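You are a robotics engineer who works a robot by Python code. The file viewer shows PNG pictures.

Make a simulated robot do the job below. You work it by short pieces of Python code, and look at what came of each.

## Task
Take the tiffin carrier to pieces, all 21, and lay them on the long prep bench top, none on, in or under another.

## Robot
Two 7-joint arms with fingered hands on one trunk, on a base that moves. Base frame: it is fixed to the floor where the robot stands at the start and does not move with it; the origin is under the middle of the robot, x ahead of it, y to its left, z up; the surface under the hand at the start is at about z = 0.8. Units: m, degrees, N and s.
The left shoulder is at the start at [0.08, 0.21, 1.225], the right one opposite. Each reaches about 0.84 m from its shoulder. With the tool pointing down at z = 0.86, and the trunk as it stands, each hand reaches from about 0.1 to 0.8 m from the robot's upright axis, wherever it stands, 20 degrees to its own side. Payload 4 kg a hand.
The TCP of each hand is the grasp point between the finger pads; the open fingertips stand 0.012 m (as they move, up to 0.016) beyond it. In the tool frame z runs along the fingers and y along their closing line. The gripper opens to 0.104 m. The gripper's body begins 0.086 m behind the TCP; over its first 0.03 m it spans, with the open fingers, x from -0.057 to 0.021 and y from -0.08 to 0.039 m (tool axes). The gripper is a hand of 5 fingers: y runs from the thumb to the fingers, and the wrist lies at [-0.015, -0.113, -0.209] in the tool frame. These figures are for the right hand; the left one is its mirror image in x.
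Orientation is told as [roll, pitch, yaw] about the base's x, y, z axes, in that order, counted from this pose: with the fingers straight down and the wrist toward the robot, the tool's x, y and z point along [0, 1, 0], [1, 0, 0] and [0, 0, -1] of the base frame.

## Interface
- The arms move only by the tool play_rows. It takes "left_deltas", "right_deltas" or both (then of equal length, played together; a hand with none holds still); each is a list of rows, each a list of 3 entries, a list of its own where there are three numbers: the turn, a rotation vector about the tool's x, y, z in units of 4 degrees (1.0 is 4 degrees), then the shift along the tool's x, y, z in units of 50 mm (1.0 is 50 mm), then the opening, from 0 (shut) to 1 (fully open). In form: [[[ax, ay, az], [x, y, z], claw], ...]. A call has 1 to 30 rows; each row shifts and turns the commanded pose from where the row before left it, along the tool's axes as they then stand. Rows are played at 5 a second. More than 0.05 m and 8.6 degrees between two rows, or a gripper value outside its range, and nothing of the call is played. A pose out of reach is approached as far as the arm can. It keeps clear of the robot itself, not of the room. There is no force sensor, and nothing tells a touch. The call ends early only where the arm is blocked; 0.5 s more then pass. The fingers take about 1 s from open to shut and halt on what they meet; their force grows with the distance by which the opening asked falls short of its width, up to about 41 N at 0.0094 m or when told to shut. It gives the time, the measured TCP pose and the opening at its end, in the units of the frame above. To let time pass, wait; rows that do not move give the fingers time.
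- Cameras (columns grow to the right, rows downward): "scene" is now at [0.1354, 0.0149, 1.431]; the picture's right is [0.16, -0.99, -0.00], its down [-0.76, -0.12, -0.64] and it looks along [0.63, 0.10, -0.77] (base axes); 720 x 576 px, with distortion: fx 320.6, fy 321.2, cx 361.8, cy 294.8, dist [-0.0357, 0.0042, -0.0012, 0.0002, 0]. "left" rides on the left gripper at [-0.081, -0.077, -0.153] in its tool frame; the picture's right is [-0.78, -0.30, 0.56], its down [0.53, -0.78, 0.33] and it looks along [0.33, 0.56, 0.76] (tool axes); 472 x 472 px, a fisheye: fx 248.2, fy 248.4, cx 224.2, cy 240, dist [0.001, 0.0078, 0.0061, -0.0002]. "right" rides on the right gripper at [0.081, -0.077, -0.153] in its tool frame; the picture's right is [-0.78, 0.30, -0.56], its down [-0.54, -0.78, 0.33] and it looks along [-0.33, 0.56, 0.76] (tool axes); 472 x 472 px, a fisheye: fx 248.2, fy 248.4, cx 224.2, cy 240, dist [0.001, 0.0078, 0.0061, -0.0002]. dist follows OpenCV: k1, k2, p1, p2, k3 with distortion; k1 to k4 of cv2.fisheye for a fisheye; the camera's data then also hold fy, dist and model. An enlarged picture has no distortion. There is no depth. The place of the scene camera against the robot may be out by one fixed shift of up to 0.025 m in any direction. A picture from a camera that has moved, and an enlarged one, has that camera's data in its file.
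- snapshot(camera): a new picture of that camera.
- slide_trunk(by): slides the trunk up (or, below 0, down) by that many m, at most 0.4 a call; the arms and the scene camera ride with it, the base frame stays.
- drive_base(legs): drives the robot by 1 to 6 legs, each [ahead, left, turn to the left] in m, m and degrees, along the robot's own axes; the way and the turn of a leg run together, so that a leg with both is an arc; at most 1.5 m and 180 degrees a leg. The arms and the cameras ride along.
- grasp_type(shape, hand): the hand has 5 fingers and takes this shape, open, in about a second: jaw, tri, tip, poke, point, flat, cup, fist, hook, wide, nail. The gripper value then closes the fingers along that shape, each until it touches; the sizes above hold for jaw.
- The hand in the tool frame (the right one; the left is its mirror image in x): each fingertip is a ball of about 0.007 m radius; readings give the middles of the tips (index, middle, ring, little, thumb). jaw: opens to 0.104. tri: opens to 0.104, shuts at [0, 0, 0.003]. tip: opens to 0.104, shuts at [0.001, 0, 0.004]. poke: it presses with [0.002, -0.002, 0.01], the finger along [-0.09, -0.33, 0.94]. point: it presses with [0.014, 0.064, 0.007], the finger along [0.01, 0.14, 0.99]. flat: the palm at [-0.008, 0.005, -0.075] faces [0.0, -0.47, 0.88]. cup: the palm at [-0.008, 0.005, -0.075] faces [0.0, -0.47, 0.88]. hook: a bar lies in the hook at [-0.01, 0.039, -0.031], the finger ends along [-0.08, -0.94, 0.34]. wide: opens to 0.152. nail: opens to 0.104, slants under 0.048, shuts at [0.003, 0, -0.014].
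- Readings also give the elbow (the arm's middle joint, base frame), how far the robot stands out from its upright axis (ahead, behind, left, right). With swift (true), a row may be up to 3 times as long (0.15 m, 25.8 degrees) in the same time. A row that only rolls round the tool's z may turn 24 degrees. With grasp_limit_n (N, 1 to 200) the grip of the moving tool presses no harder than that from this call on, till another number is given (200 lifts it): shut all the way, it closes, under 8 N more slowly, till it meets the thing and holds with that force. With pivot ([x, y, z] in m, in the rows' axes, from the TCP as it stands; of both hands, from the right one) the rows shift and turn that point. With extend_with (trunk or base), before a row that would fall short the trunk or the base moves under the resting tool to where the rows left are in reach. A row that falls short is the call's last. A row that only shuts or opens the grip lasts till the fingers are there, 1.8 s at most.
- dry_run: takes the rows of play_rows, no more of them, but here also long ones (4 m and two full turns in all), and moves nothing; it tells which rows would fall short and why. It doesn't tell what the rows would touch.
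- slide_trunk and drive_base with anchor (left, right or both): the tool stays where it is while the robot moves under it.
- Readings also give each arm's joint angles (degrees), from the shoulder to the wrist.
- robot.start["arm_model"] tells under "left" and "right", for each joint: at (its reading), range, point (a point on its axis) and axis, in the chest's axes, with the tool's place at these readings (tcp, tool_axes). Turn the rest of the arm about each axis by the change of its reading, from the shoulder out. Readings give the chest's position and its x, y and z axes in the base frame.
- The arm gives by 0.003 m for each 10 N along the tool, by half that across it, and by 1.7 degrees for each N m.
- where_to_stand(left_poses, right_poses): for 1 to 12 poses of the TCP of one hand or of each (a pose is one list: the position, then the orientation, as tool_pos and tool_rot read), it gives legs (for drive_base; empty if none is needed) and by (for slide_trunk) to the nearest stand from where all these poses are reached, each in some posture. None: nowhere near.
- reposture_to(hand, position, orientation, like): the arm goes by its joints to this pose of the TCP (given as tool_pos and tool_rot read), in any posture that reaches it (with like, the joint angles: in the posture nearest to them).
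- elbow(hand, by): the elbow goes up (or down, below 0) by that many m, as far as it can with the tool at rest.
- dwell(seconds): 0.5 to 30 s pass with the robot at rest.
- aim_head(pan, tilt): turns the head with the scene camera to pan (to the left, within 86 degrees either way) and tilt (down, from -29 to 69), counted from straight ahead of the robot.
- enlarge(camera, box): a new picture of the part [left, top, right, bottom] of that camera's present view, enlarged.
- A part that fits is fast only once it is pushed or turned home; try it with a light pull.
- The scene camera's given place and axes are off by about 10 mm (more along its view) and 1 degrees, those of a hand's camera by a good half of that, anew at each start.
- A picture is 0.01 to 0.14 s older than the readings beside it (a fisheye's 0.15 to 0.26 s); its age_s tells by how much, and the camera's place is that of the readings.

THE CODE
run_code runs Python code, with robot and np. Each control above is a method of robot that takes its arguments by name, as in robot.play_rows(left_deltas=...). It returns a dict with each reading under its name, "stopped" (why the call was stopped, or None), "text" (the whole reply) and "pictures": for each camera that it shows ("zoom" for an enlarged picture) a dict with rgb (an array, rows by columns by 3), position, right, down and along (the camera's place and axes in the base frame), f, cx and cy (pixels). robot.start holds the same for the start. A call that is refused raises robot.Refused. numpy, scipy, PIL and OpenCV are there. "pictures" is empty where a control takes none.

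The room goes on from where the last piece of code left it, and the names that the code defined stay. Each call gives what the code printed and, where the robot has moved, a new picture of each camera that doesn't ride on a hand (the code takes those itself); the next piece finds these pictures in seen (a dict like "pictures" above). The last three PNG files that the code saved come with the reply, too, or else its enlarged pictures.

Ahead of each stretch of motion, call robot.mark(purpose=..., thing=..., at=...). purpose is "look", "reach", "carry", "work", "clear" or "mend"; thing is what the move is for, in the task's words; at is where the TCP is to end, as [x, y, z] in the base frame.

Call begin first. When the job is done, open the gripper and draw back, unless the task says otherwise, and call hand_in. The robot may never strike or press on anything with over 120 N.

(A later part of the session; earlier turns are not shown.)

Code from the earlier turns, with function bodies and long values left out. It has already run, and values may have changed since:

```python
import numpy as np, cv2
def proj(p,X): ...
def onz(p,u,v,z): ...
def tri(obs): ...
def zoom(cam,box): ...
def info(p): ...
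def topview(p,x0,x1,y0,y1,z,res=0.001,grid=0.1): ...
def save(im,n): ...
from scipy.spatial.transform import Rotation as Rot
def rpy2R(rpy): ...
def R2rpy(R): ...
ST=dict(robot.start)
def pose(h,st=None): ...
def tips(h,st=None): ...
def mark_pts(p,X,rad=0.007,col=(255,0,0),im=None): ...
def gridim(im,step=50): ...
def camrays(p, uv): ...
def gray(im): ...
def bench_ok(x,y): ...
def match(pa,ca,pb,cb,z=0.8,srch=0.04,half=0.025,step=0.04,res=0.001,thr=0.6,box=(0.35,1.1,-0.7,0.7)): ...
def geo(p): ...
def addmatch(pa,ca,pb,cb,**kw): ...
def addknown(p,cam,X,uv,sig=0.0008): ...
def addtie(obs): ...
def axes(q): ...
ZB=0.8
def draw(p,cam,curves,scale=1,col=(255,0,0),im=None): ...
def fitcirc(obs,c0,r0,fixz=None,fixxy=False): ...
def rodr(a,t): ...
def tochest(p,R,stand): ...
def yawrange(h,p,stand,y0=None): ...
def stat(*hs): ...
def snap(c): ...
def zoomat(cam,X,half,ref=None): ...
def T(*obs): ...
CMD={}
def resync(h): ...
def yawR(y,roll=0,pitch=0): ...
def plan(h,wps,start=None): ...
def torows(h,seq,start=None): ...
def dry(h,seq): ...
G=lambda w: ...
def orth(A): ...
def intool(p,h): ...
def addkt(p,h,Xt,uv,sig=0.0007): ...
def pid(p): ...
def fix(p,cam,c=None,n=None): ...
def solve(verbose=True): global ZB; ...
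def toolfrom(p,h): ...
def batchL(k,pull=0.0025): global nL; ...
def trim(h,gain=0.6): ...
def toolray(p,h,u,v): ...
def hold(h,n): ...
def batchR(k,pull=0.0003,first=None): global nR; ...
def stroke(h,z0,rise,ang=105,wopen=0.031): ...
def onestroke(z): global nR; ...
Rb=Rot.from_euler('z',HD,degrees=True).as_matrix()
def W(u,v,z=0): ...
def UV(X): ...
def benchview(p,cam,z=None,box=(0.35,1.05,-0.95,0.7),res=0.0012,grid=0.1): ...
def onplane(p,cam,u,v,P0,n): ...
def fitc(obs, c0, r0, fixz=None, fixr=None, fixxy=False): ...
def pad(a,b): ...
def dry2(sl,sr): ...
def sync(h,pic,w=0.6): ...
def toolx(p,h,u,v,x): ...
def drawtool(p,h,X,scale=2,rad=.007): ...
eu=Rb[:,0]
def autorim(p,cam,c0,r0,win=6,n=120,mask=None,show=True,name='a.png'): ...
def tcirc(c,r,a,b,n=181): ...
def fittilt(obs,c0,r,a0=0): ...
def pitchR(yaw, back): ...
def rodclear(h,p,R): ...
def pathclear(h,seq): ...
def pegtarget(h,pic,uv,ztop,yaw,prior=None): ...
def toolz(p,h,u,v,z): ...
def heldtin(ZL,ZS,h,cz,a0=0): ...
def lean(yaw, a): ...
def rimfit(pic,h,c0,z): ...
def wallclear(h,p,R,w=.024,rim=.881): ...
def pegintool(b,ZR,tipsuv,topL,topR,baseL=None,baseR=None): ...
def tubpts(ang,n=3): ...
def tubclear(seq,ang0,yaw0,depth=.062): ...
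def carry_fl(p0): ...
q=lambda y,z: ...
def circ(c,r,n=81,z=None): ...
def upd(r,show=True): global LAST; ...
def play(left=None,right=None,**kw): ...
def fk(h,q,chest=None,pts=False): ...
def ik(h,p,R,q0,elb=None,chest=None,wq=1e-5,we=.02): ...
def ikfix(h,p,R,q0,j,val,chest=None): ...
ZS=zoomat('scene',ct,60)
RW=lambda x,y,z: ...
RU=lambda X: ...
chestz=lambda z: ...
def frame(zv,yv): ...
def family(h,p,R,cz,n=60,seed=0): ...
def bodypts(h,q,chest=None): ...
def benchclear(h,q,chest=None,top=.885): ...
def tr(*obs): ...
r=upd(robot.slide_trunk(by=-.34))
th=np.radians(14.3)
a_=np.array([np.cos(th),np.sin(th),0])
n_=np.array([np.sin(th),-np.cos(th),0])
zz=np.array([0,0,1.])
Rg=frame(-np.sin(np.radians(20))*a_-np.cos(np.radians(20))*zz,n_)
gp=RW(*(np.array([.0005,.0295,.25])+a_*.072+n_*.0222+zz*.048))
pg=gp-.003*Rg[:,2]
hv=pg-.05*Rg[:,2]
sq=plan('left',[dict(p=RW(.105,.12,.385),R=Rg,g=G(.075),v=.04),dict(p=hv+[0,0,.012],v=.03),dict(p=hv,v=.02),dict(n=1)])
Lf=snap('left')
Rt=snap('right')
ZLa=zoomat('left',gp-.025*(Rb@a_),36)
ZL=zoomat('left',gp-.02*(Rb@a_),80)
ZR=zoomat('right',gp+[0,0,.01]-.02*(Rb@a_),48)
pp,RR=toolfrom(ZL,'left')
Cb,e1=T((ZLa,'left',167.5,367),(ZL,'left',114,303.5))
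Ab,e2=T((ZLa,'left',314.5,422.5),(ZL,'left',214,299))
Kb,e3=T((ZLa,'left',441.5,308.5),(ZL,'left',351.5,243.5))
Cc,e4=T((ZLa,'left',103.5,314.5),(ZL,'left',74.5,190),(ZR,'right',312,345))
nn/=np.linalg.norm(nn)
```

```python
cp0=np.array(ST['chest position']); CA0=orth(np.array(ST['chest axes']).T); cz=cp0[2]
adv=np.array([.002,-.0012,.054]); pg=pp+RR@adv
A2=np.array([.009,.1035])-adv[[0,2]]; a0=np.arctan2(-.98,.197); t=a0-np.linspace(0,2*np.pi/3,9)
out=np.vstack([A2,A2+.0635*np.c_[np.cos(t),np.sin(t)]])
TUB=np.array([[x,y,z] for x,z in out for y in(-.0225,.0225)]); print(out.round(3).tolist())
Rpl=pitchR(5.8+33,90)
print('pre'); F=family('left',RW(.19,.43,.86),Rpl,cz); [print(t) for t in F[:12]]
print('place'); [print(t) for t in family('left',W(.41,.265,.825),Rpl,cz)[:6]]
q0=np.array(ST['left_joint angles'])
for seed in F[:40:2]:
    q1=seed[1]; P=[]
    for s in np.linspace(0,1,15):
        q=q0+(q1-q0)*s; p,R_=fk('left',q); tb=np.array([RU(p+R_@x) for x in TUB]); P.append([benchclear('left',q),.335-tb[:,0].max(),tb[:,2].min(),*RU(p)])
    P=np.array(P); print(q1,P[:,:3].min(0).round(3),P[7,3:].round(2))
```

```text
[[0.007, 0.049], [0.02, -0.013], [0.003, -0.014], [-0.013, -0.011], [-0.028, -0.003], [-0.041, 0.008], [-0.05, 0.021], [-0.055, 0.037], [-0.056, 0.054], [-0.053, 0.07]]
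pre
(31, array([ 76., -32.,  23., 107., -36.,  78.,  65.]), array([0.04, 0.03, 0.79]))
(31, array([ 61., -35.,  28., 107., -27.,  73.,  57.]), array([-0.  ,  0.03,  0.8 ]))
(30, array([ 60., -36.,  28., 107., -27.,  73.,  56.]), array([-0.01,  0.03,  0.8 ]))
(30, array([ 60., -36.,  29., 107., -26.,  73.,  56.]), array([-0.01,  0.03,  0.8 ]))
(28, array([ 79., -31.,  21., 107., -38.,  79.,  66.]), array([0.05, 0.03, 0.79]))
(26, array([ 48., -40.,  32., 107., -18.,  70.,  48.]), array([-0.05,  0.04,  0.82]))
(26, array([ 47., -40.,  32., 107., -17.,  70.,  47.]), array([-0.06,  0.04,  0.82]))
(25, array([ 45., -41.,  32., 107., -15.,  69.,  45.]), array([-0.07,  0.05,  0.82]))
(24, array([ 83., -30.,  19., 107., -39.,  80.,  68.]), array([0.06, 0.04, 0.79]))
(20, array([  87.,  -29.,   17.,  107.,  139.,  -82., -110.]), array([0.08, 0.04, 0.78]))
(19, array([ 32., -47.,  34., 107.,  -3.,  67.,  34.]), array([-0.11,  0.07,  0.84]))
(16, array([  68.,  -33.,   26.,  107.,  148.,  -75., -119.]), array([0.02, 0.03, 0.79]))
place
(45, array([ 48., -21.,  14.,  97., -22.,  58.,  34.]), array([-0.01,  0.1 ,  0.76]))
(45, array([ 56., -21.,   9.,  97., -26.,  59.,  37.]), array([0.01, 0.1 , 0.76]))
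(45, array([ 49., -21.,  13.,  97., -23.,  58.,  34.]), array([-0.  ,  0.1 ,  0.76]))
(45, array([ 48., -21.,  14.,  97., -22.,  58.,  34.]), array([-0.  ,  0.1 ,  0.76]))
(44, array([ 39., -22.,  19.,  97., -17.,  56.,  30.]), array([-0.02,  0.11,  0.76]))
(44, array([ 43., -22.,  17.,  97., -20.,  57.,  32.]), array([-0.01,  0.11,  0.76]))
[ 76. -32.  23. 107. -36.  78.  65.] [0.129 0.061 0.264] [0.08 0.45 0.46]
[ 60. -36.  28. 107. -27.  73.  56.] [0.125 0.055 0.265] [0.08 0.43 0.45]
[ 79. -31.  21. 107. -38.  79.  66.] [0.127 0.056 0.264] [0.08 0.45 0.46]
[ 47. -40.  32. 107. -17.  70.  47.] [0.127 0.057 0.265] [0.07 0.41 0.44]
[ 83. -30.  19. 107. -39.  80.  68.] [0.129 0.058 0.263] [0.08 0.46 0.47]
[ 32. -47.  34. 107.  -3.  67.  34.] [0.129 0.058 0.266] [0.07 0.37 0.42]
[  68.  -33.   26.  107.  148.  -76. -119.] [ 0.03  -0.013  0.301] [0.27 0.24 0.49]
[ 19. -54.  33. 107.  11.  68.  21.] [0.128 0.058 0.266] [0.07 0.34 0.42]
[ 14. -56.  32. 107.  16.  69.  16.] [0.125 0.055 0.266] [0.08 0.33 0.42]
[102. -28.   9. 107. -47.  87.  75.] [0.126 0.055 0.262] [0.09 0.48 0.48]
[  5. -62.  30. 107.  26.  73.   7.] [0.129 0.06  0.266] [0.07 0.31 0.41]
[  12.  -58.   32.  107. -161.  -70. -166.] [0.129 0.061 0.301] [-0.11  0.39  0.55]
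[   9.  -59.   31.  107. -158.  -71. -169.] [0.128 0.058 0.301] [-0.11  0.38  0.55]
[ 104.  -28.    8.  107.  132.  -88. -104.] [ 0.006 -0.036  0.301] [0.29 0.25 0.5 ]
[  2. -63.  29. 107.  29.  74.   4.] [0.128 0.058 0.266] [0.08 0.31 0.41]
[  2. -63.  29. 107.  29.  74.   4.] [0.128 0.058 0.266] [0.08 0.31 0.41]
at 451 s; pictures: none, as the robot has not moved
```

```python
cz2=cz+.13; ch2=chestz(cz2)
qg,e=ik('left',pg,RR,q0); print(qg.round(0),e)
ppre=RW(.20,.45,.87); F=family('left',ppre,Rpl,cz2,n=90)
cand=[]
for m,q1,el in F:
    if q1[5]<0 or m<15: continue
    P=[]
    for s in np.linspace(0,1,15):
        q=qg+(q1-qg)*s; p,R_,J=fk('left',q,ch2,True); tb=np.array([RU(p+R_@x) for x in TUB]); d_=p-(pg+[0,0,.13]); L=ppre-(pg+[0,0,.13]); dev=np.linalg.norm(d_-L*np.clip(d_@L/(L@L),0,1))
        P.append([benchclear('left',q,ch2),.335-tb[:,0].max(),tb[:,2].min(),-dev,p[2]-pg[2]-.13])
    P=np.array(P); cand.append((m,q1,el,P.min(0).round(3)))
cand.sort(key=lambda t:t[2][1])
for c in cand: print(c)
```

```text
[  87.  -23.  -17.   40.    1.  -58. -138.] 1.6142661567280346e-06
(28, array([ 58., -24.,  28.,  79., -30.,  87.,  46.]), array([0.01, 0.08, 0.9 ]), array([ 0.121,  0.05 ,  0.33 , -0.244, -0.028]))
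(27, array([ 64., -22.,  25.,  79., -33.,  88.,  48.]), array([0.03, 0.08, 0.89]), array([ 0.116,  0.045,  0.331, -0.248, -0.028]))
(27, array([ 63., -22.,  26.,  79., -33.,  88.,  48.]), array([0.03, 0.08, 0.89]), array([ 0.117,  0.047,  0.331, -0.248, -0.028]))
(26, array([ 69., -21.,  23.,  79., -36.,  89.,  50.]), array([0.04, 0.08, 0.89]), array([ 0.115,  0.045,  0.331, -0.25 , -0.029]))
(24, array([ 75., -21.,  20.,  79., -39.,  91.,  52.]), array([0.05, 0.08, 0.89]), array([ 0.115,  0.044,  0.33 , -0.249, -0.029]))
(23, array([ 81., -20.,  18.,  79., -41.,  92.,  53.]), array([0.06, 0.08, 0.89]), array([ 0.122,  0.051,  0.33 , -0.252, -0.029]))
(23, array([ 80., -20.,  18.,  79., -41.,  92.,  53.]), array([0.06, 0.08, 0.89]), array([ 0.117,  0.047,  0.33 , -0.252, -0.029]))
(22, array([ 83., -20.,  16.,  79., -42.,  93.,  54.]), array([0.07, 0.08, 0.89]), array([ 0.116,  0.045,  0.33 , -0.251, -0.029]))
(22, array([ 84., -20.,  16.,  79., -42.,  93.,  54.]), array([0.07, 0.08, 0.89]), array([ 0.12 ,  0.049,  0.33 , -0.252, -0.029]))
(32, array([ 41., -28.,  33.,  79., -19.,  83.,  38.]), array([-0.03,  0.09,  0.91]), array([ 0.12 ,  0.049,  0.33 , -0.235, -0.028]))
(29, array([ 51., -25.,  30.,  79., -26.,  86.,  43.]), array([-0.  ,  0.09,  0.9 ]), array([ 0.116,  0.046,  0.33 , -0.241, -0.029]))
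(32, array([ 38., -29.,  33.,  79., -17.,  83.,  37.]), array([-0.04,  0.1 ,  0.91]), array([ 0.116,  0.046,  0.33 , -0.232, -0.028]))
(33, array([ 28., -32.,  35.,  79.,  -8.,  82.,  30.]), array([-0.07,  0.11,  0.92]), array([ 0.121,  0.05 ,  0.33 , -0.227, -0.028]))
(33, array([ 26., -33.,  35.,  79.,  -7.,  81.,  29.]), array([-0.08,  0.11,  0.92]), array([ 0.119,  0.049,  0.33 , -0.225, -0.028]))
(33, array([ 24., -33.,  35.,  79.,  -5.,  81.,  28.]), array([-0.08,  0.12,  0.92]), array([ 0.116,  0.045,  0.33 , -0.224, -0.028]))
(30, array([ 18., -36.,  35.,  79.,   1.,  81.,  24.]), array([-0.1 ,  0.13,  0.93]), array([ 0.12 ,  0.05 ,  0.33 , -0.218, -0.028]))
(30, array([ 17., -36.,  35.,  79.,   1.,  81.,  23.]), array([-0.1 ,  0.13,  0.93]), array([ 0.116,  0.045,  0.33 , -0.217, -0.028]))
(30, array([ 17., -36.,  35.,  79.,   2.,  81.,  23.]), array([-0.1 ,  0.14,  0.93]), array([ 0.119,  0.048,  0.33 , -0.218, -0.028]))
(28, array([ 12., -38.,  34.,  79.,   7.,  81.,  19.]), array([-0.12,  0.15,  0.94]), array([ 0.115,  0.045,  0.33 , -0.211, -0.028]))
(28, array([ 12., -38.,  34.,  79.,   6.,  81.,  20.]), array([-0.11,  0.15,  0.94]), array([ 0.113,  0.043,  0.33 , -0.211, -0.028]))
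(27, array([ 11., -39.,  34.,  79.,   8.,  82.,  18.]), array([-0.12,  0.15,  0.94]), array([ 0.12 ,  0.049,  0.33 , -0.21 , -0.028]))
(26, array([  8., -40.,  33.,  79.,  11.,  82.,  16.]), array([-0.12,  0.16,  0.95]), array([ 0.116,  0.045,  0.33 , -0.205, -0.028]))
(25, array([  7., -41.,  33.,  79.,  12.,  82.,  15.]), array([-0.13,  0.17,  0.95]), array([ 0.119,  0.048,  0.33 , -0.204, -0.028]))
(24, array([  2., -42.,  32.,  79.,  17.,  83.,  12.]), array([-0.14,  0.18,  0.96]), array([ 0.113,  0.042,  0.33 , -0.2  , -0.028]))
(24, array([  4., -42.,  33.,  79.,  15.,  83.,  13.]), array([-0.13,  0.18,  0.95]), array([ 0.12 ,  0.049,  0.33 , -0.202, -0.028]))
(23, array([  2., -43.,  32.,  79.,  17.,  83.,  12.]), array([-0.14,  0.18,  0.96]), array([ 0.118,  0.047,  0.33 , -0.198, -0.027]))
(23, array([  1., -43.,  32.,  79.,  18.,  83.,  11.]), array([-0.14,  0.19,  0.96]), array([ 0.116,  0.046,  0.33 , -0.198, -0.027]))
(21, array([ -4., -45.,  31.,  79.,  23.,  85.,   7.]), array([-0.15,  0.21,  0.97]), array([ 0.117,  0.046,  0.33 , -0.193, -0.027]))
(21, array([ -4., -45.,  31.,  79.,  24.,  85.,   7.]), array([-0.15,  0.21,  0.97]), array([ 0.119,  0.048,  0.33 , -0.194, -0.027]))
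(20, array([ -6., -46.,  30.,  79.,  26.,  85.,   6.]), array([-0.15,  0.22,  0.97]), array([ 0.117,  0.047,  0.33 , -0.19 , -0.027]))
(17, array([-13., -49.,  27.,  79.,  34.,  88.,   0.]), array([-0.16,  0.25,  0.98]), array([ 0.118,  0.047,  0.33 , -0.18 , -0.027]))
(16, array([-16., -50.,  26.,  79.,  36.,  90.,  -2.]), array([-0.16,  0.26,  0.99]), array([ 0.116,  0.046,  0.33 , -0.176, -0.027]))
(16, array([-16., -50.,  26.,  79.,  37.,  90.,  -2.]), array([-0.16,  0.26,  0.99]), array([ 0.118,  0.048,  0.33 , -0.176, -0.027]))
(15, array([-19., -51.,  25.,  79.,  39.,  91.,  -3.]), array([-0.16,  0.27,  0.99]), array([ 0.115,  0.044,  0.33 , -0.173, -0.026]))
at 451 s; pictures: none, as the robot has not moved
```

```python
DZ=.185; cz2=cz+DZ; ch2=chestz(cz2)
ppre=RW(.21,.46,.87); F=[f for f in family('left',ppre,Rpl,cz2,n=60) if f[1][5]>0 and f[0]>=12]
for f in F: print(f)
print('place'); [print(t) for t in family('left',W(.41,.265,.825),Rpl,cz2,n=30)[:5]]
sync('left',ZL); gpos=CMD['left'][0]+RR@adv
sq=plan('left',[dict(p=gpos-RR[:,2]*.012,R=Rg,v=.022),dict(p=gpos,g=G(.066),v=.012),dict(g=G(.05)),dict(g=0)])
robot.mark(purpose='mend',thing='dropped tub of the tiffin carrier',at=gpos.round(4).tolist())
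ok=play(left=sq,grasp_limit_n=25); print(ST['left_fingertips'])
ZL=zoomat('left',gp-.02*(Rb@a_),110); ZR=zoomat('right',gp+[0,0,.01]-.02*(Rb@a_),48)
save(cv2.resize(ZL['rgb'],None,fx=2,fy=2),'b.png'); save(cv2.resize(ZR['rgb'],None,fx=2,fy=2),'c.png')
```

```text
(26, array([ 11., -28.,  40.,  63.,  -0.,  89.,  22.]), array([-0.07,  0.16,  0.96]))
(26, array([ -0., -32.,  38.,  63.,  11.,  89.,  15.]), array([-0.1 ,  0.19,  0.97]))
(26, array([  6., -29.,  39.,  63.,   4.,  89.,  19.]), array([-0.08,  0.17,  0.97]))
(26, array([  2., -31.,  38.,  63.,   9.,  89.,  16.]), array([-0.09,  0.19,  0.97]))
(25, array([ -3., -33.,  37.,  63.,  14.,  90.,  13.]), array([-0.1 ,  0.2 ,  0.98]))
(24, array([ 34., -20.,  38.,  63., -20.,  91.,  34.]), array([-0.01,  0.13,  0.94]))
(24, array([-11., -36.,  34.,  63.,  23.,  91.,   8.]), array([-0.11,  0.23,  0.99]))
(24, array([ 34., -20.,  38.,  63., -21.,  91.,  34.]), array([-0.01,  0.13,  0.94]))
(24, array([ 37., -19.,  38.,  63., -22.,  91.,  35.]), array([-0.01,  0.12,  0.94]))
(22, array([ 49., -17.,  34.,  63., -30.,  93.,  39.]), array([0.02, 0.12, 0.94]))
(21, array([-19., -40.,  31.,  63.,  33.,  94.,   3.]), array([-0.12,  0.26,  1.  ]))
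(21, array([ 55., -16.,  31.,  63., -33.,  94.,  41.]), array([0.03, 0.12, 0.94]))
(21, array([ 54., -16.,  31.,  63., -32.,  94.,  41.]), array([0.03, 0.12, 0.94]))
(20, array([-20., -40.,  30.,  63.,  34.,  95.,   2.]), array([-0.12,  0.26,  1.  ]))
(18, array([-25., -42.,  28.,  63.,  40.,  97.,  -1.]), array([-0.12,  0.28,  1.01]))
(18, array([ 73., -13.,  22.,  63., -41.,  97.,  45.]), array([0.06, 0.12, 0.93]))
(16, array([ 83., -13.,  16.,  63., -44.,  99.,  46.]), array([0.07, 0.12, 0.93]))
(16, array([ 85., -12.,  15.,  63., -45.,  99.,  47.]), array([0.07, 0.12, 0.93]))
(16, array([ 83., -13.,  16.,  63., -45.,  99.,  47.]), array([0.07, 0.12, 0.93]))
place
(26, array([-11., -11.,  55.,  46.,  -3.,  89.,  13.]), array([0.01, 0.2 , 0.93]))
(26, array([-15., -12.,  56.,  46.,   0.,  89.,  12.]), array([0.  , 0.21, 0.93]))
(25, array([ 31.,  -5.,  32.,  46., -22.,  90.,  21.]), array([0.05, 0.17, 0.92]))
(24, array([ 48.,  -4.,  18.,  46., -25.,  91.,  22.]), array([0.05, 0.17, 0.92]))
(24, array([ 45.,  -4.,  21.,  46., -25.,  91.,  22.]), array([0.05, 0.17, 0.92]))
left t 453.2 [0.1862, -0.1571, 0.297] [-19.6, -0.3, -70.1] w 0.0399 err mm [ 1.7  0.7 -0.7] deg [-0.1 -0.5 -0.2]
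[[-0.0079, 0.0276, 0.0033], [0.0083, 0.0292, 0.0034], [0.0248, -0.0074, -0.0615], [0.0355, -0.0069, -0.0673], [0.0002, -0.0268, 0.0024]]
at 453 s; pictures: scene, b.png, c.png
```

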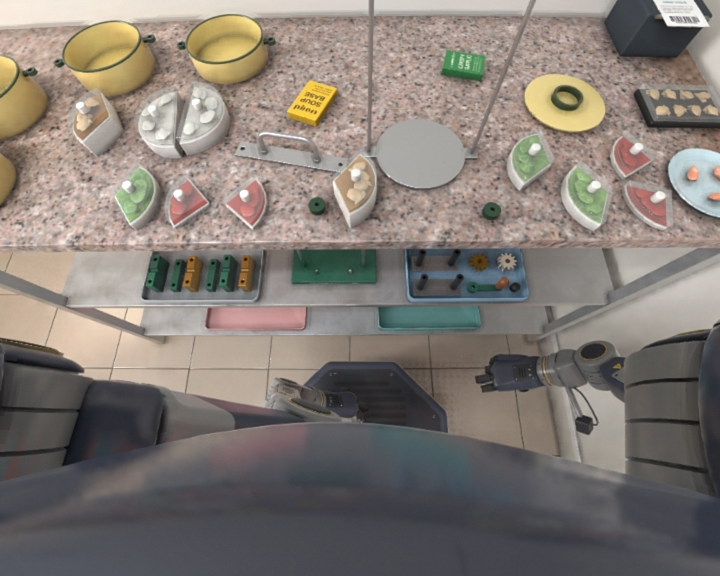

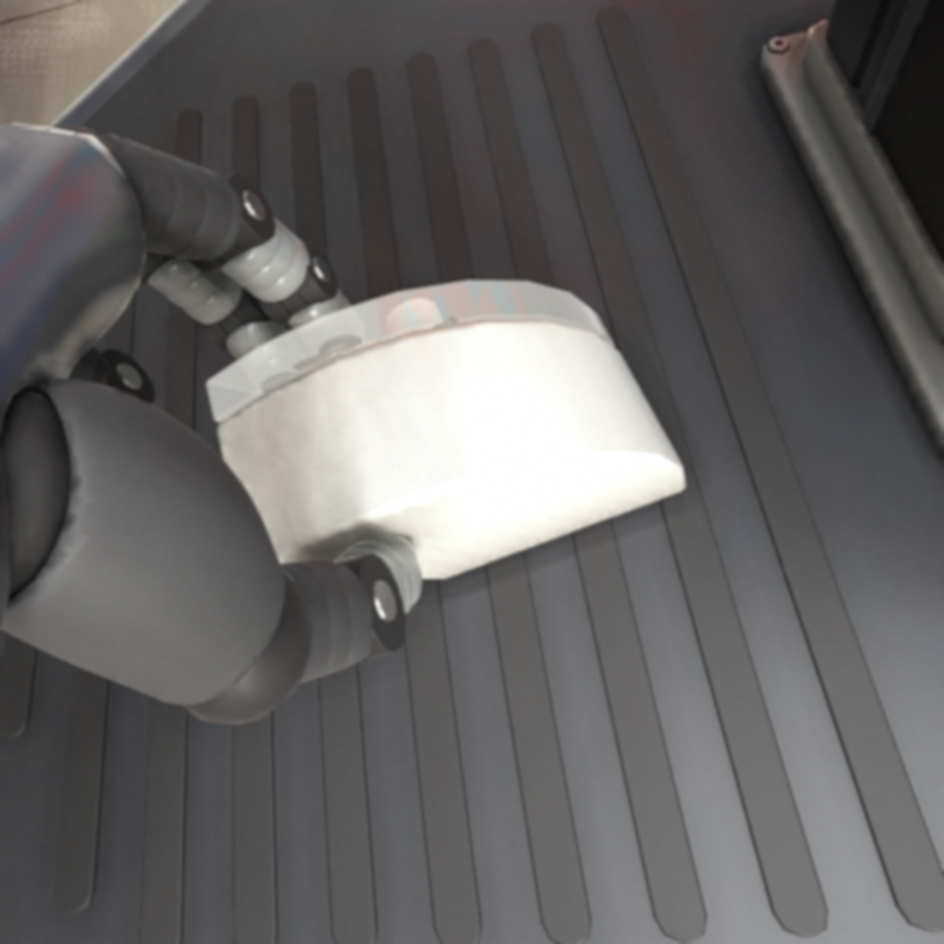

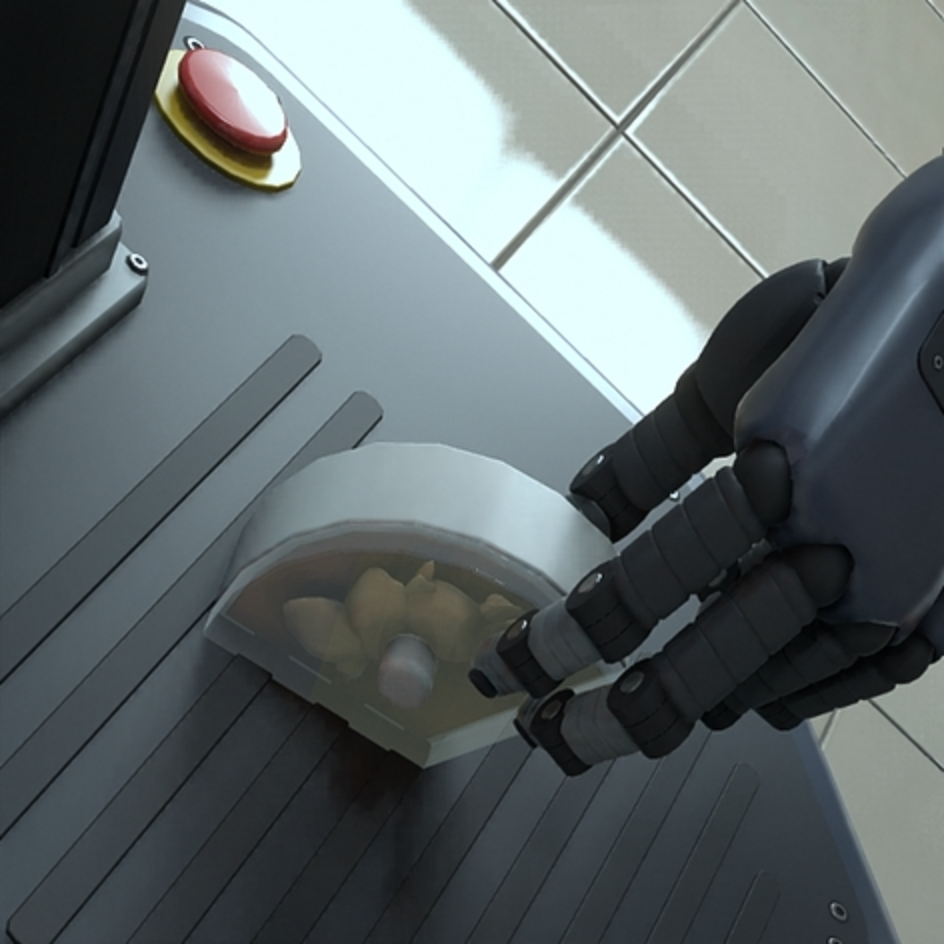

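```python
BOX=[150,130,370,350]; G0=zoom('left',BOX)
qg=np.array(ST['left_joint angles']); q1=np.array([55,-16,31,63,-33,94,41.]); q1,e=ik('left',ppre,Rpl,q1,chest=ch2)
robot.mark(purpose='mend',thing='dropped tub of the tiffin carrier',at=(CMD['left'][0]+[0,0,DZ]).round(4).tolist())
r=upd(robot.slide_trunk(by=DZ)); resync('left'); resync('right'); print(ST['time_s'],ST['left_grip_width'],ST['left_fingertips'],ST['left_joint angles'],ST['chest position'])
G1=zoom('left',BOX); save(np.hstack([G0['rgb'],G1['rgb']]),'a.png')
qg=np.array(ST['left_joint angles']); qm=qg+(q1-qg)*.55; pm,Rm=fk('left',qm); print(qm.round(0),RU(pm),q1.round(0))
for s in np.linspace(0,1,11):
    q=qg+(q1-qg)*s; p,R_,J=fk('left',q,pts=True); tb=np.array([RU(p+R_@x) for x in TUB]); print(round(s,1),RU(p).round(2),RU(J[3]).round(2),round(benchclear('left',q),3),round(.335-tb[:,0].max(),3),tb[:,2].min().round(2))
```

```text
456.0 0.0377 [[-0.0079, 0.0276, 0.0033], [0.0091, 0.0282, 0.0039], [0.025, -0.0056, -0.0648], [0.0368, -0.005, -0.071], [0.0002, -0.0268, 0.0024]] [87.1, -23.1, -17.4, 39.5, 0.8, -58.3, -138.4] [0.1128, -0.2011, 1.2188]
[ 69. -19.   9.  52. -18.  26. -40.] [0.1065 0.4517 0.5504] [ 55. -16.  31.  63. -33.  94.  41.]
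0.0 [0.08 0.03 0.48] [0.07 0.07 0.95] 0.142 0.23 0.43
0.1 [0.07 0.11 0.45] [0.06 0.07 0.95] 0.156 0.236 0.4
0.2 [0.06 0.19 0.44] [0.05 0.08 0.95] 0.169 0.239 0.38
0.3 [0.07 0.27 0.45] [0.05 0.08 0.95] 0.179 0.238 0.37
0.4 [0.08 0.35 0.48] [0.05 0.08 0.94] 0.178 0.232 0.39
0.5 [0.09 0.42 0.52] [0.04 0.09 0.94] 0.17 0.211 0.43
0.6 [0.12 0.48 0.58] [0.04 0.09 0.94] 0.156 0.175 0.49
0.7 [0.15 0.51 0.65] [0.04 0.1  0.94] 0.141 0.128 0.57
0.8 [0.18 0.52 0.73] [0.03 0.11 0.94] 0.13 0.082 0.67
0.9 [0.2  0.5  0.81] [0.03 0.11 0.94] 0.114 0.048 0.76
1.0 [0.21 0.46 0.87] [0.03 0.12 0.93] 0.107 0.036 0.85
at 456 s; pictures: scene, a.png
```

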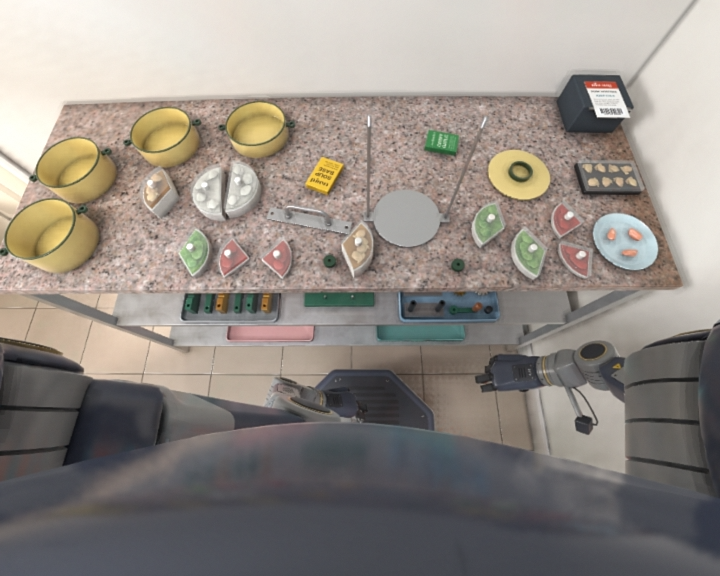

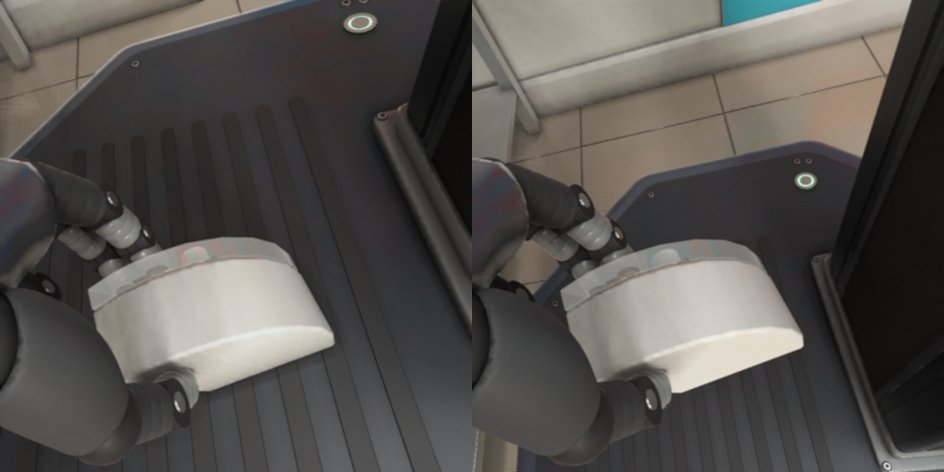

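```python
robot.mark(purpose='mend',thing='dropped tub of the tiffin carrier',at=ppre.round(4).tolist())
r=upd(robot.reposture_to(hand='left',position=pm.round(4).tolist(),orientation=np.round(R2rpy(Rm),2).tolist(),like=qm.round(1).tolist())); resync('left')
print(ST['time_s'],ST['left_grip_width'],ST['left_joint angles'],r['stopped']); G2=zoom('left',BOX)
qn=np.array(ST['left_joint angles'])
cl=[]
for s in np.linspace(0,1,15):
    q=qn+(q1-qn)*s; p,R_=fk('left',q); cl.append(min(benchclear('left',q),.335-max(RU(p+R_@x)[0] for x in TUB)))
print(min(cl))
if ST['left_grip_width']>.033 and min(cl)>.025:
    r=upd(robot.reposture_to(hand='left',position=ppre.round(4).tolist(),orientation=np.round(R2rpy(Rpl),2).tolist(),like=q1.round(1).tolist())); resync('left'); print(r['text'])
G3=zoom('left',BOX); save(np.hstack([G2['rgb'],G3['rgb']]),'a.png')
Lf=snap('left'); save(cv2.resize(Lf['rgb'],None,fx=2,fy=2),'b.png')
ZS=zoomat('scene',RW(.29,.46,.83),60); save(ZS['rgb'],'c.png')
```

```text
Traceback (most recent call last):
  File "code177", line 2, in <module>
    r=upd(robot.reposture_to(hand='left',position=pm.round(4).tolist(),orientation=np.round(R2rpy(Rm),2).tolist(),like=qm.round(1).tolist())); resync('left')
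          ~~~~~~~~~~~~~~~~~~^^^^^^^^^^^^^^^^^^^^^^^^^^^^^^^^^^^^^^^^^^^^^^^^^^^^^^^^^^^^^^^^^^^^^^^^^^^^^^^^^^^^^^^^^^^^^^^^^^^^^^^^^^^^^^^^
Refused: it found no way there; nothing moved
at 456 s; pictures: scene
```

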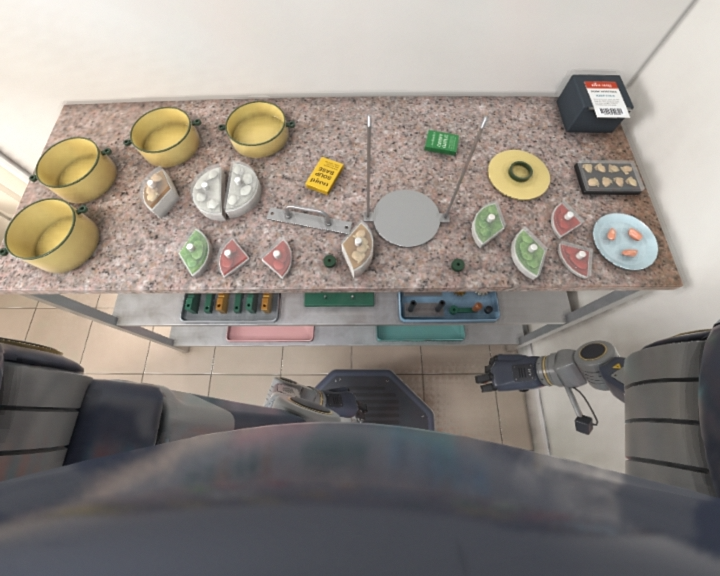

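```python
p0,R0,_=CMD['left']; qg=np.array(ST['left_joint angles']); off=p0-fk('left',qg)[0]
def jointrows(qa,qb,n=200,offs=(0,0)):
    out=[]; last=fk('left',qa)
    for s in np.linspace(0,1,n+1)[1:]:
        p,R_=fk('left',qa+(qb-qa)*s)
        if np.degrees(Rot.from_matrix(R_@last[1].T).magnitude())>7.0 or np.linalg.norm(p-last[0])>.042 or s==1:
            out.append((p+offs[0]*(1-s)+offs[1]*s,R_,0.)); last=(p,R_)
    return out
sq=jointrows(qg,q1,offs=(off,0)); print(len(sq))
d=robot.dry_run(left_deltas=torows('left',sq[:30])); print(d['text'])
print(np.degrees(Rot.from_matrix(Rpl@R0.T).as_rotvec()))
sq2=plan('left',[dict(p=RW(.13,.30,.56),R=Rot.from_rotvec(Rot.from_matrix(Rpl@R0.T).as_rotvec()*.4).as_matrix()@R0),dict(p=RW(.17,.47,.70),R=Rot.from_rotvec(Rot.from_matrix(Rpl@R0.T).as_rotvec()*.75).as_matrix()@R0),dict(p=ppre,R=Rpl)])
print(len(sq2)); d=dry('left',sq2)
```

```text
31
every row is in reach
left fingertips at the last pose, as now bent (base frame): [[0.28, 0.291, 0.888], [0.269, 0.304, 0.888], [0.206, 0.269, 0.857], [0.194, 0.274, 0.858], [0.273, 0.295, 0.833]]
[ -10.4551 -106.6295   96.7919]
20
left hand would fall short: row 10, 12, 14 (row 10: joint 7 at its end (1 is at the shoulder); short by 0.01 m and 3.0 degrees; another posture of the arm reaches the last pose; with extend_with the robot looks for a place from which the rows are in reach)
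left fingertips at the last pose, as now bent (base frame): [[0.279, 0.284, 0.898], [0.269, 0.297, 0.898], [0.205, 0.266, 0.865], [0.193, 0.272, 0.865], [0.274, 0.289, 0.843]]
at 456 s; pictures: scene
```

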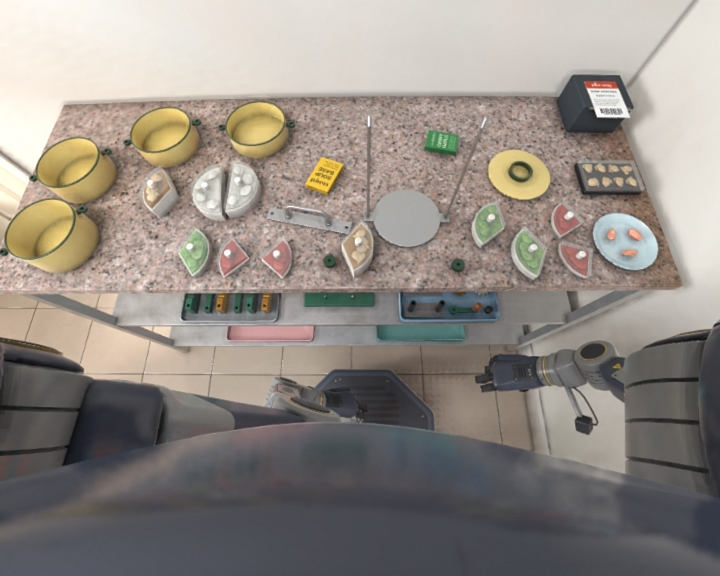

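```python
sq=sq[:-2]+[sq[-1]]
rows=np.array([[*r_[0],*r_[1]] for r_ in torows('left',sq)]); print(np.linalg.norm(rows[:,:3],axis=1).max()*4,np.linalg.norm(rows[:,3:],axis=1).max()*.05)
if np.linalg.norm(rows[:,:3],axis=1).max()*4>8.5 or np.linalg.norm(rows[:,3:],axis=1).max()>.99: sq=jointrows(qg,q1,offs=(off,0))[:30]
robot.mark(purpose='mend',thing='dropped tub of the tiffin carrier',at=sq[-1][0].round(4).tolist())
ok=play(left=sq); print(ST['left_fingertips'],ST['left_joint angles'],RU(np.array(ST['left_elbow'])))
G3=zoom('left',BOX); save(np.hstack([G1['rgb'],G3['rgb']]),'a.png')
Lf=snap('left'); save(cv2.resize(Lf['rgb'],None,fx=2,fy=2),'b.png')
ZS=zoomat('scene',RW(.29,.46,.83),70); save(ZS['rgb'],'c.png')
```

```text
11.397842592982235 0.03828940708929821
left t 462.5 [0.2706, 0.2927, 0.8593] [14.5, -88.2, 27.2] w 0.0371 err mm [-1.6 -1.3 -1.1] deg [-0.2 -0.1 -0. ]
[[-0.0096, 0.0284, 0.0041], [0.0091, 0.0282, 0.0039], [0.0241, -0.0037, -0.065], [0.0368, -0.005, -0.071], [0.0002, -0.0268, 0.0024]] [-1.2, -32.3, 36.8, 61.7, 14.2, 88.2, 12.1] [-0.0948  0.1937  0.9743]
at 462 s; pictures: scene, a.png, b.png, c.png
```

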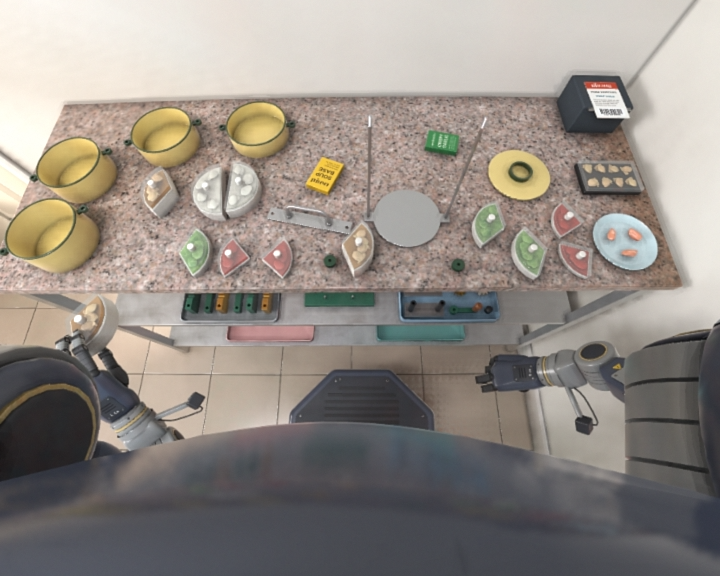

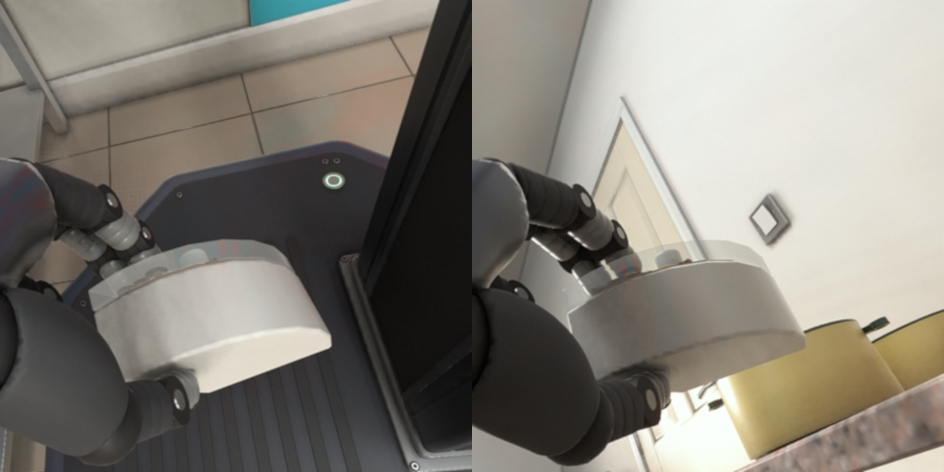

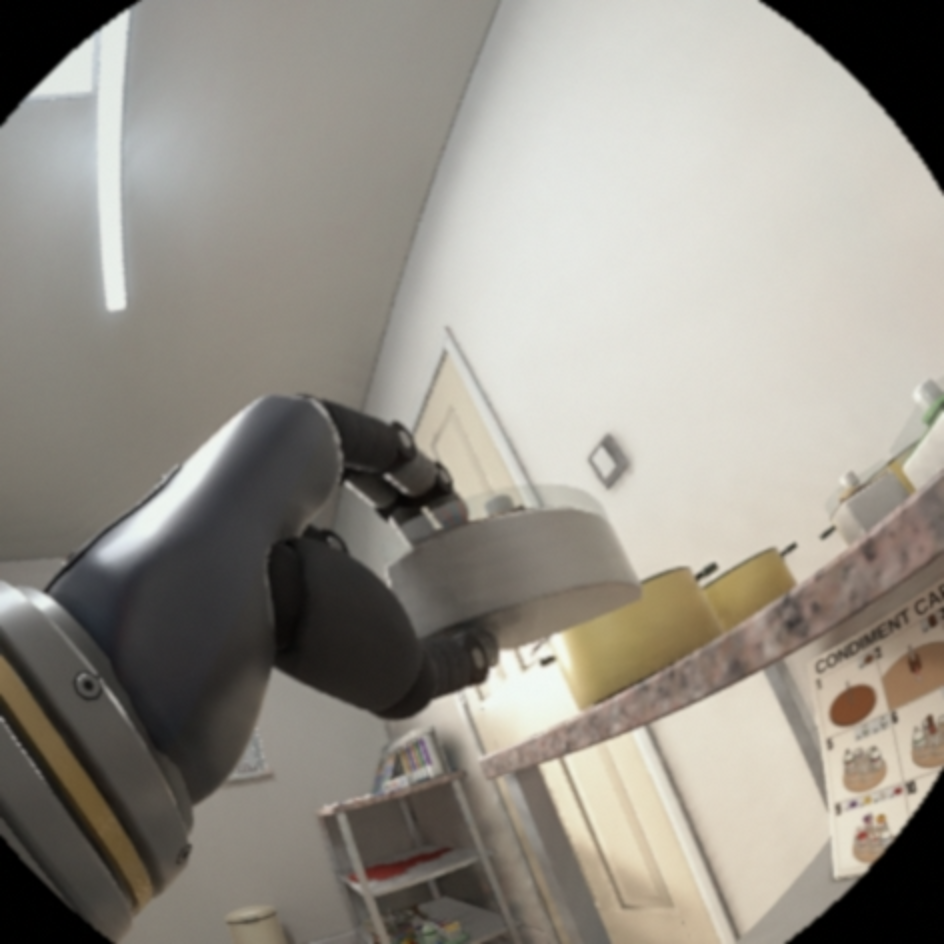

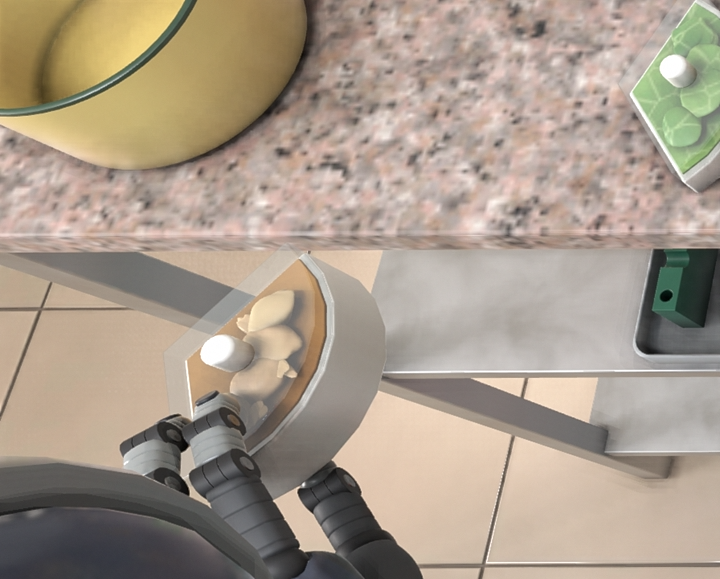

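```python
ZE=zoom('left',[270,260,410,400]); save(cv2.resize(ZE['rgb'],None,fx=2,fy=2),'a.png')
ZS2=zoomat('scene',RW(.29,.46,.83),40); save(cv2.resize(ZS2['rgb'],None,fx=1.5,fy=1.5),'b.png')
for uv in[(100,236),(400,236),(650,237)]: print('edge',UV(onz(fix(ZS,'scene'),*uv,ZB)).round(4))
pp,RR=toolfrom(ZE,'left'); print(UV(pp),UV(pose('left')[0]))
X,e=T((ZS,'scene',227,351),(G3,'left',195,252)); print('peg?',RR.T@(X-pp),e)
```

```text
edge [0.4183 0.4306 0.8025]
edge [0.4179 0.2732 0.8025]
edge [0.4169 0.1423 0.8025]
[0.2981 0.2656 0.8622] [0.2988 0.2639 0.8593]
peg? [-0.024   0.032   0.0201] [0.0006, 0.0006]
at 462 s; pictures: a.png, b.png
```

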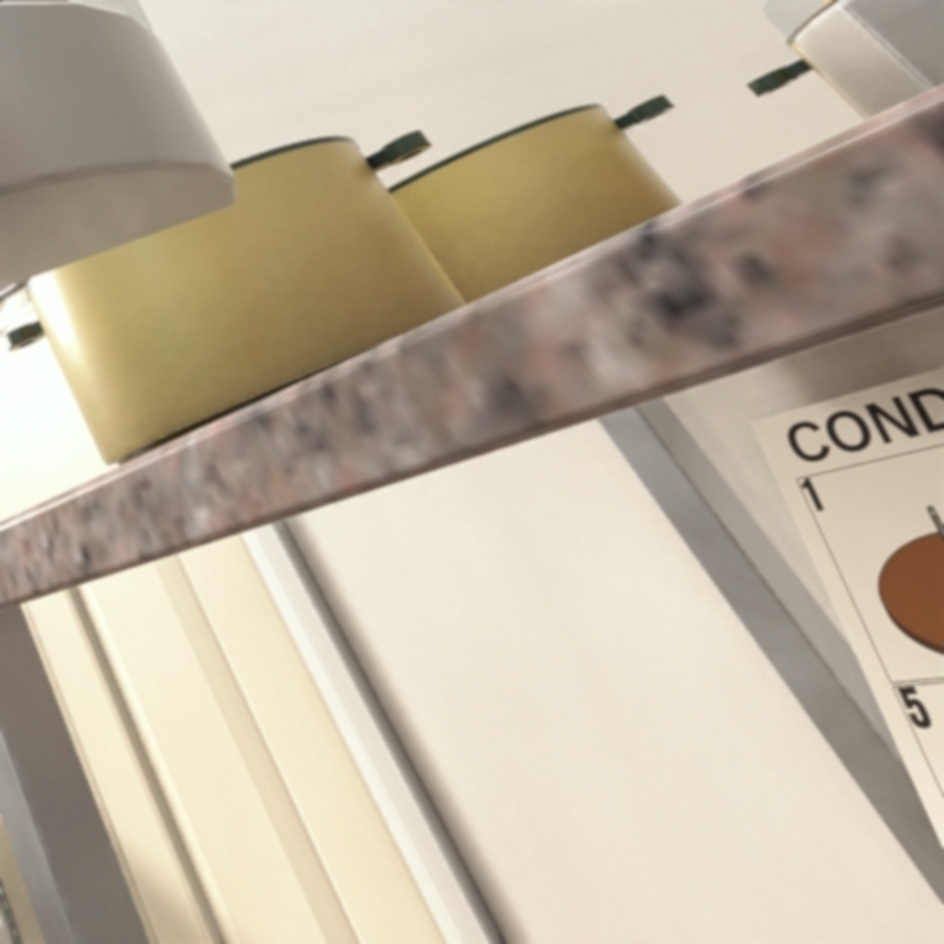

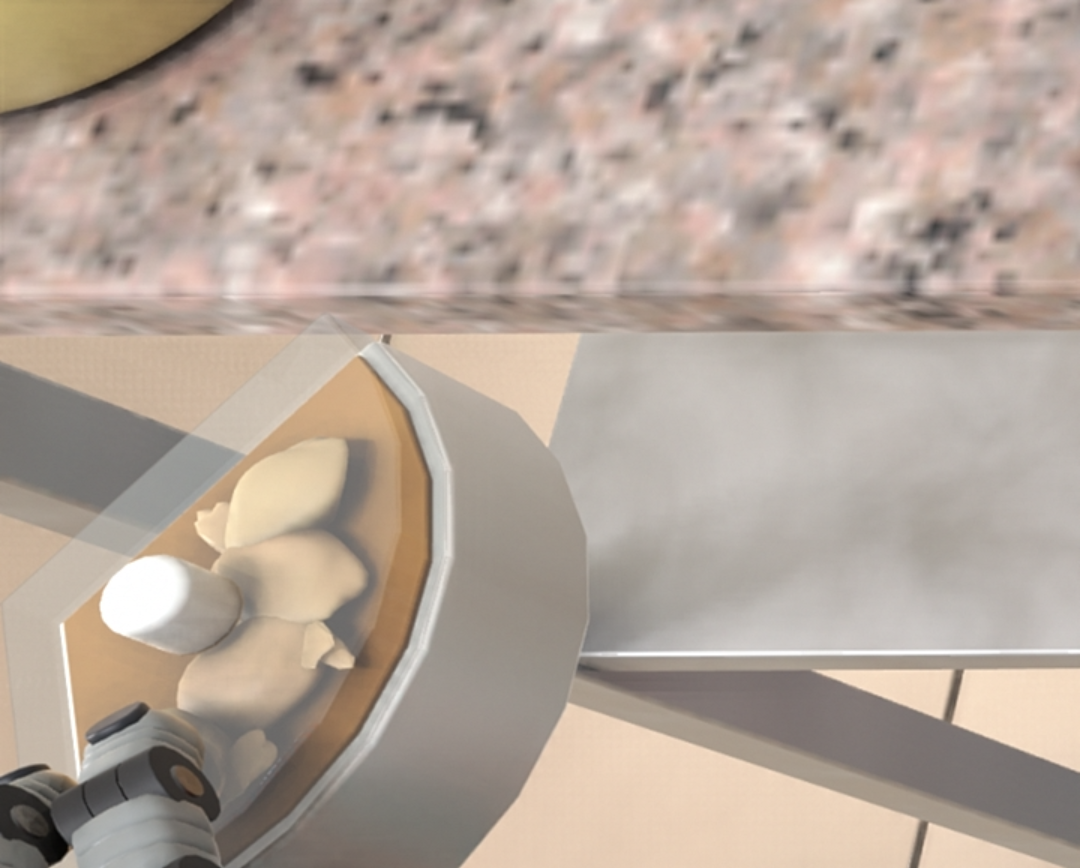

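```python
trim('left'); ZE1=ZE
p1=W(.385,.262,.836)
robot.mark(purpose='mend',thing='dropped tub of the tiffin carrier',at=W(.408,.262,.823).round(4).tolist())
ok=play(left=plan('left',[dict(p=W(.35,.262,.85),R=Rpl,v=.028),dict(p=p1,v=.02),dict(n=1)])); print(ST['left_fingertips'],ST['left_joint angles'])
ZE=zoom('left',[190,210,350,370]); save(cv2.resize(ZE['rgb'],None,fx=2,fy=2),'a.png')
ZS2=zoomat('scene',p1+.025*eu,42); save(cv2.resize(ZS2['rgb'],None,fx=1.5,fy=1.5),'b.png')
```

```text
left t 463.9 [0.3551, 0.298, 0.8349] [-64.0, -89.9, 103.0] w 0.0367 err mm [-1.5 -1.6 -1.1] deg [-0.1 -0.   0.2]
[[-0.0096, 0.0284, 0.0041], [0.0091, 0.0282, 0.0039], [0.0241, -0.0037, -0.065], [0.0368, -0.005, -0.071], [0.0002, -0.0268, 0.0024]] [-12.1, -18.5, 46.5, 51.0, 8.3, 88.2, 10.4]
at 464 s; pictures: scene, a.png, b.png
```

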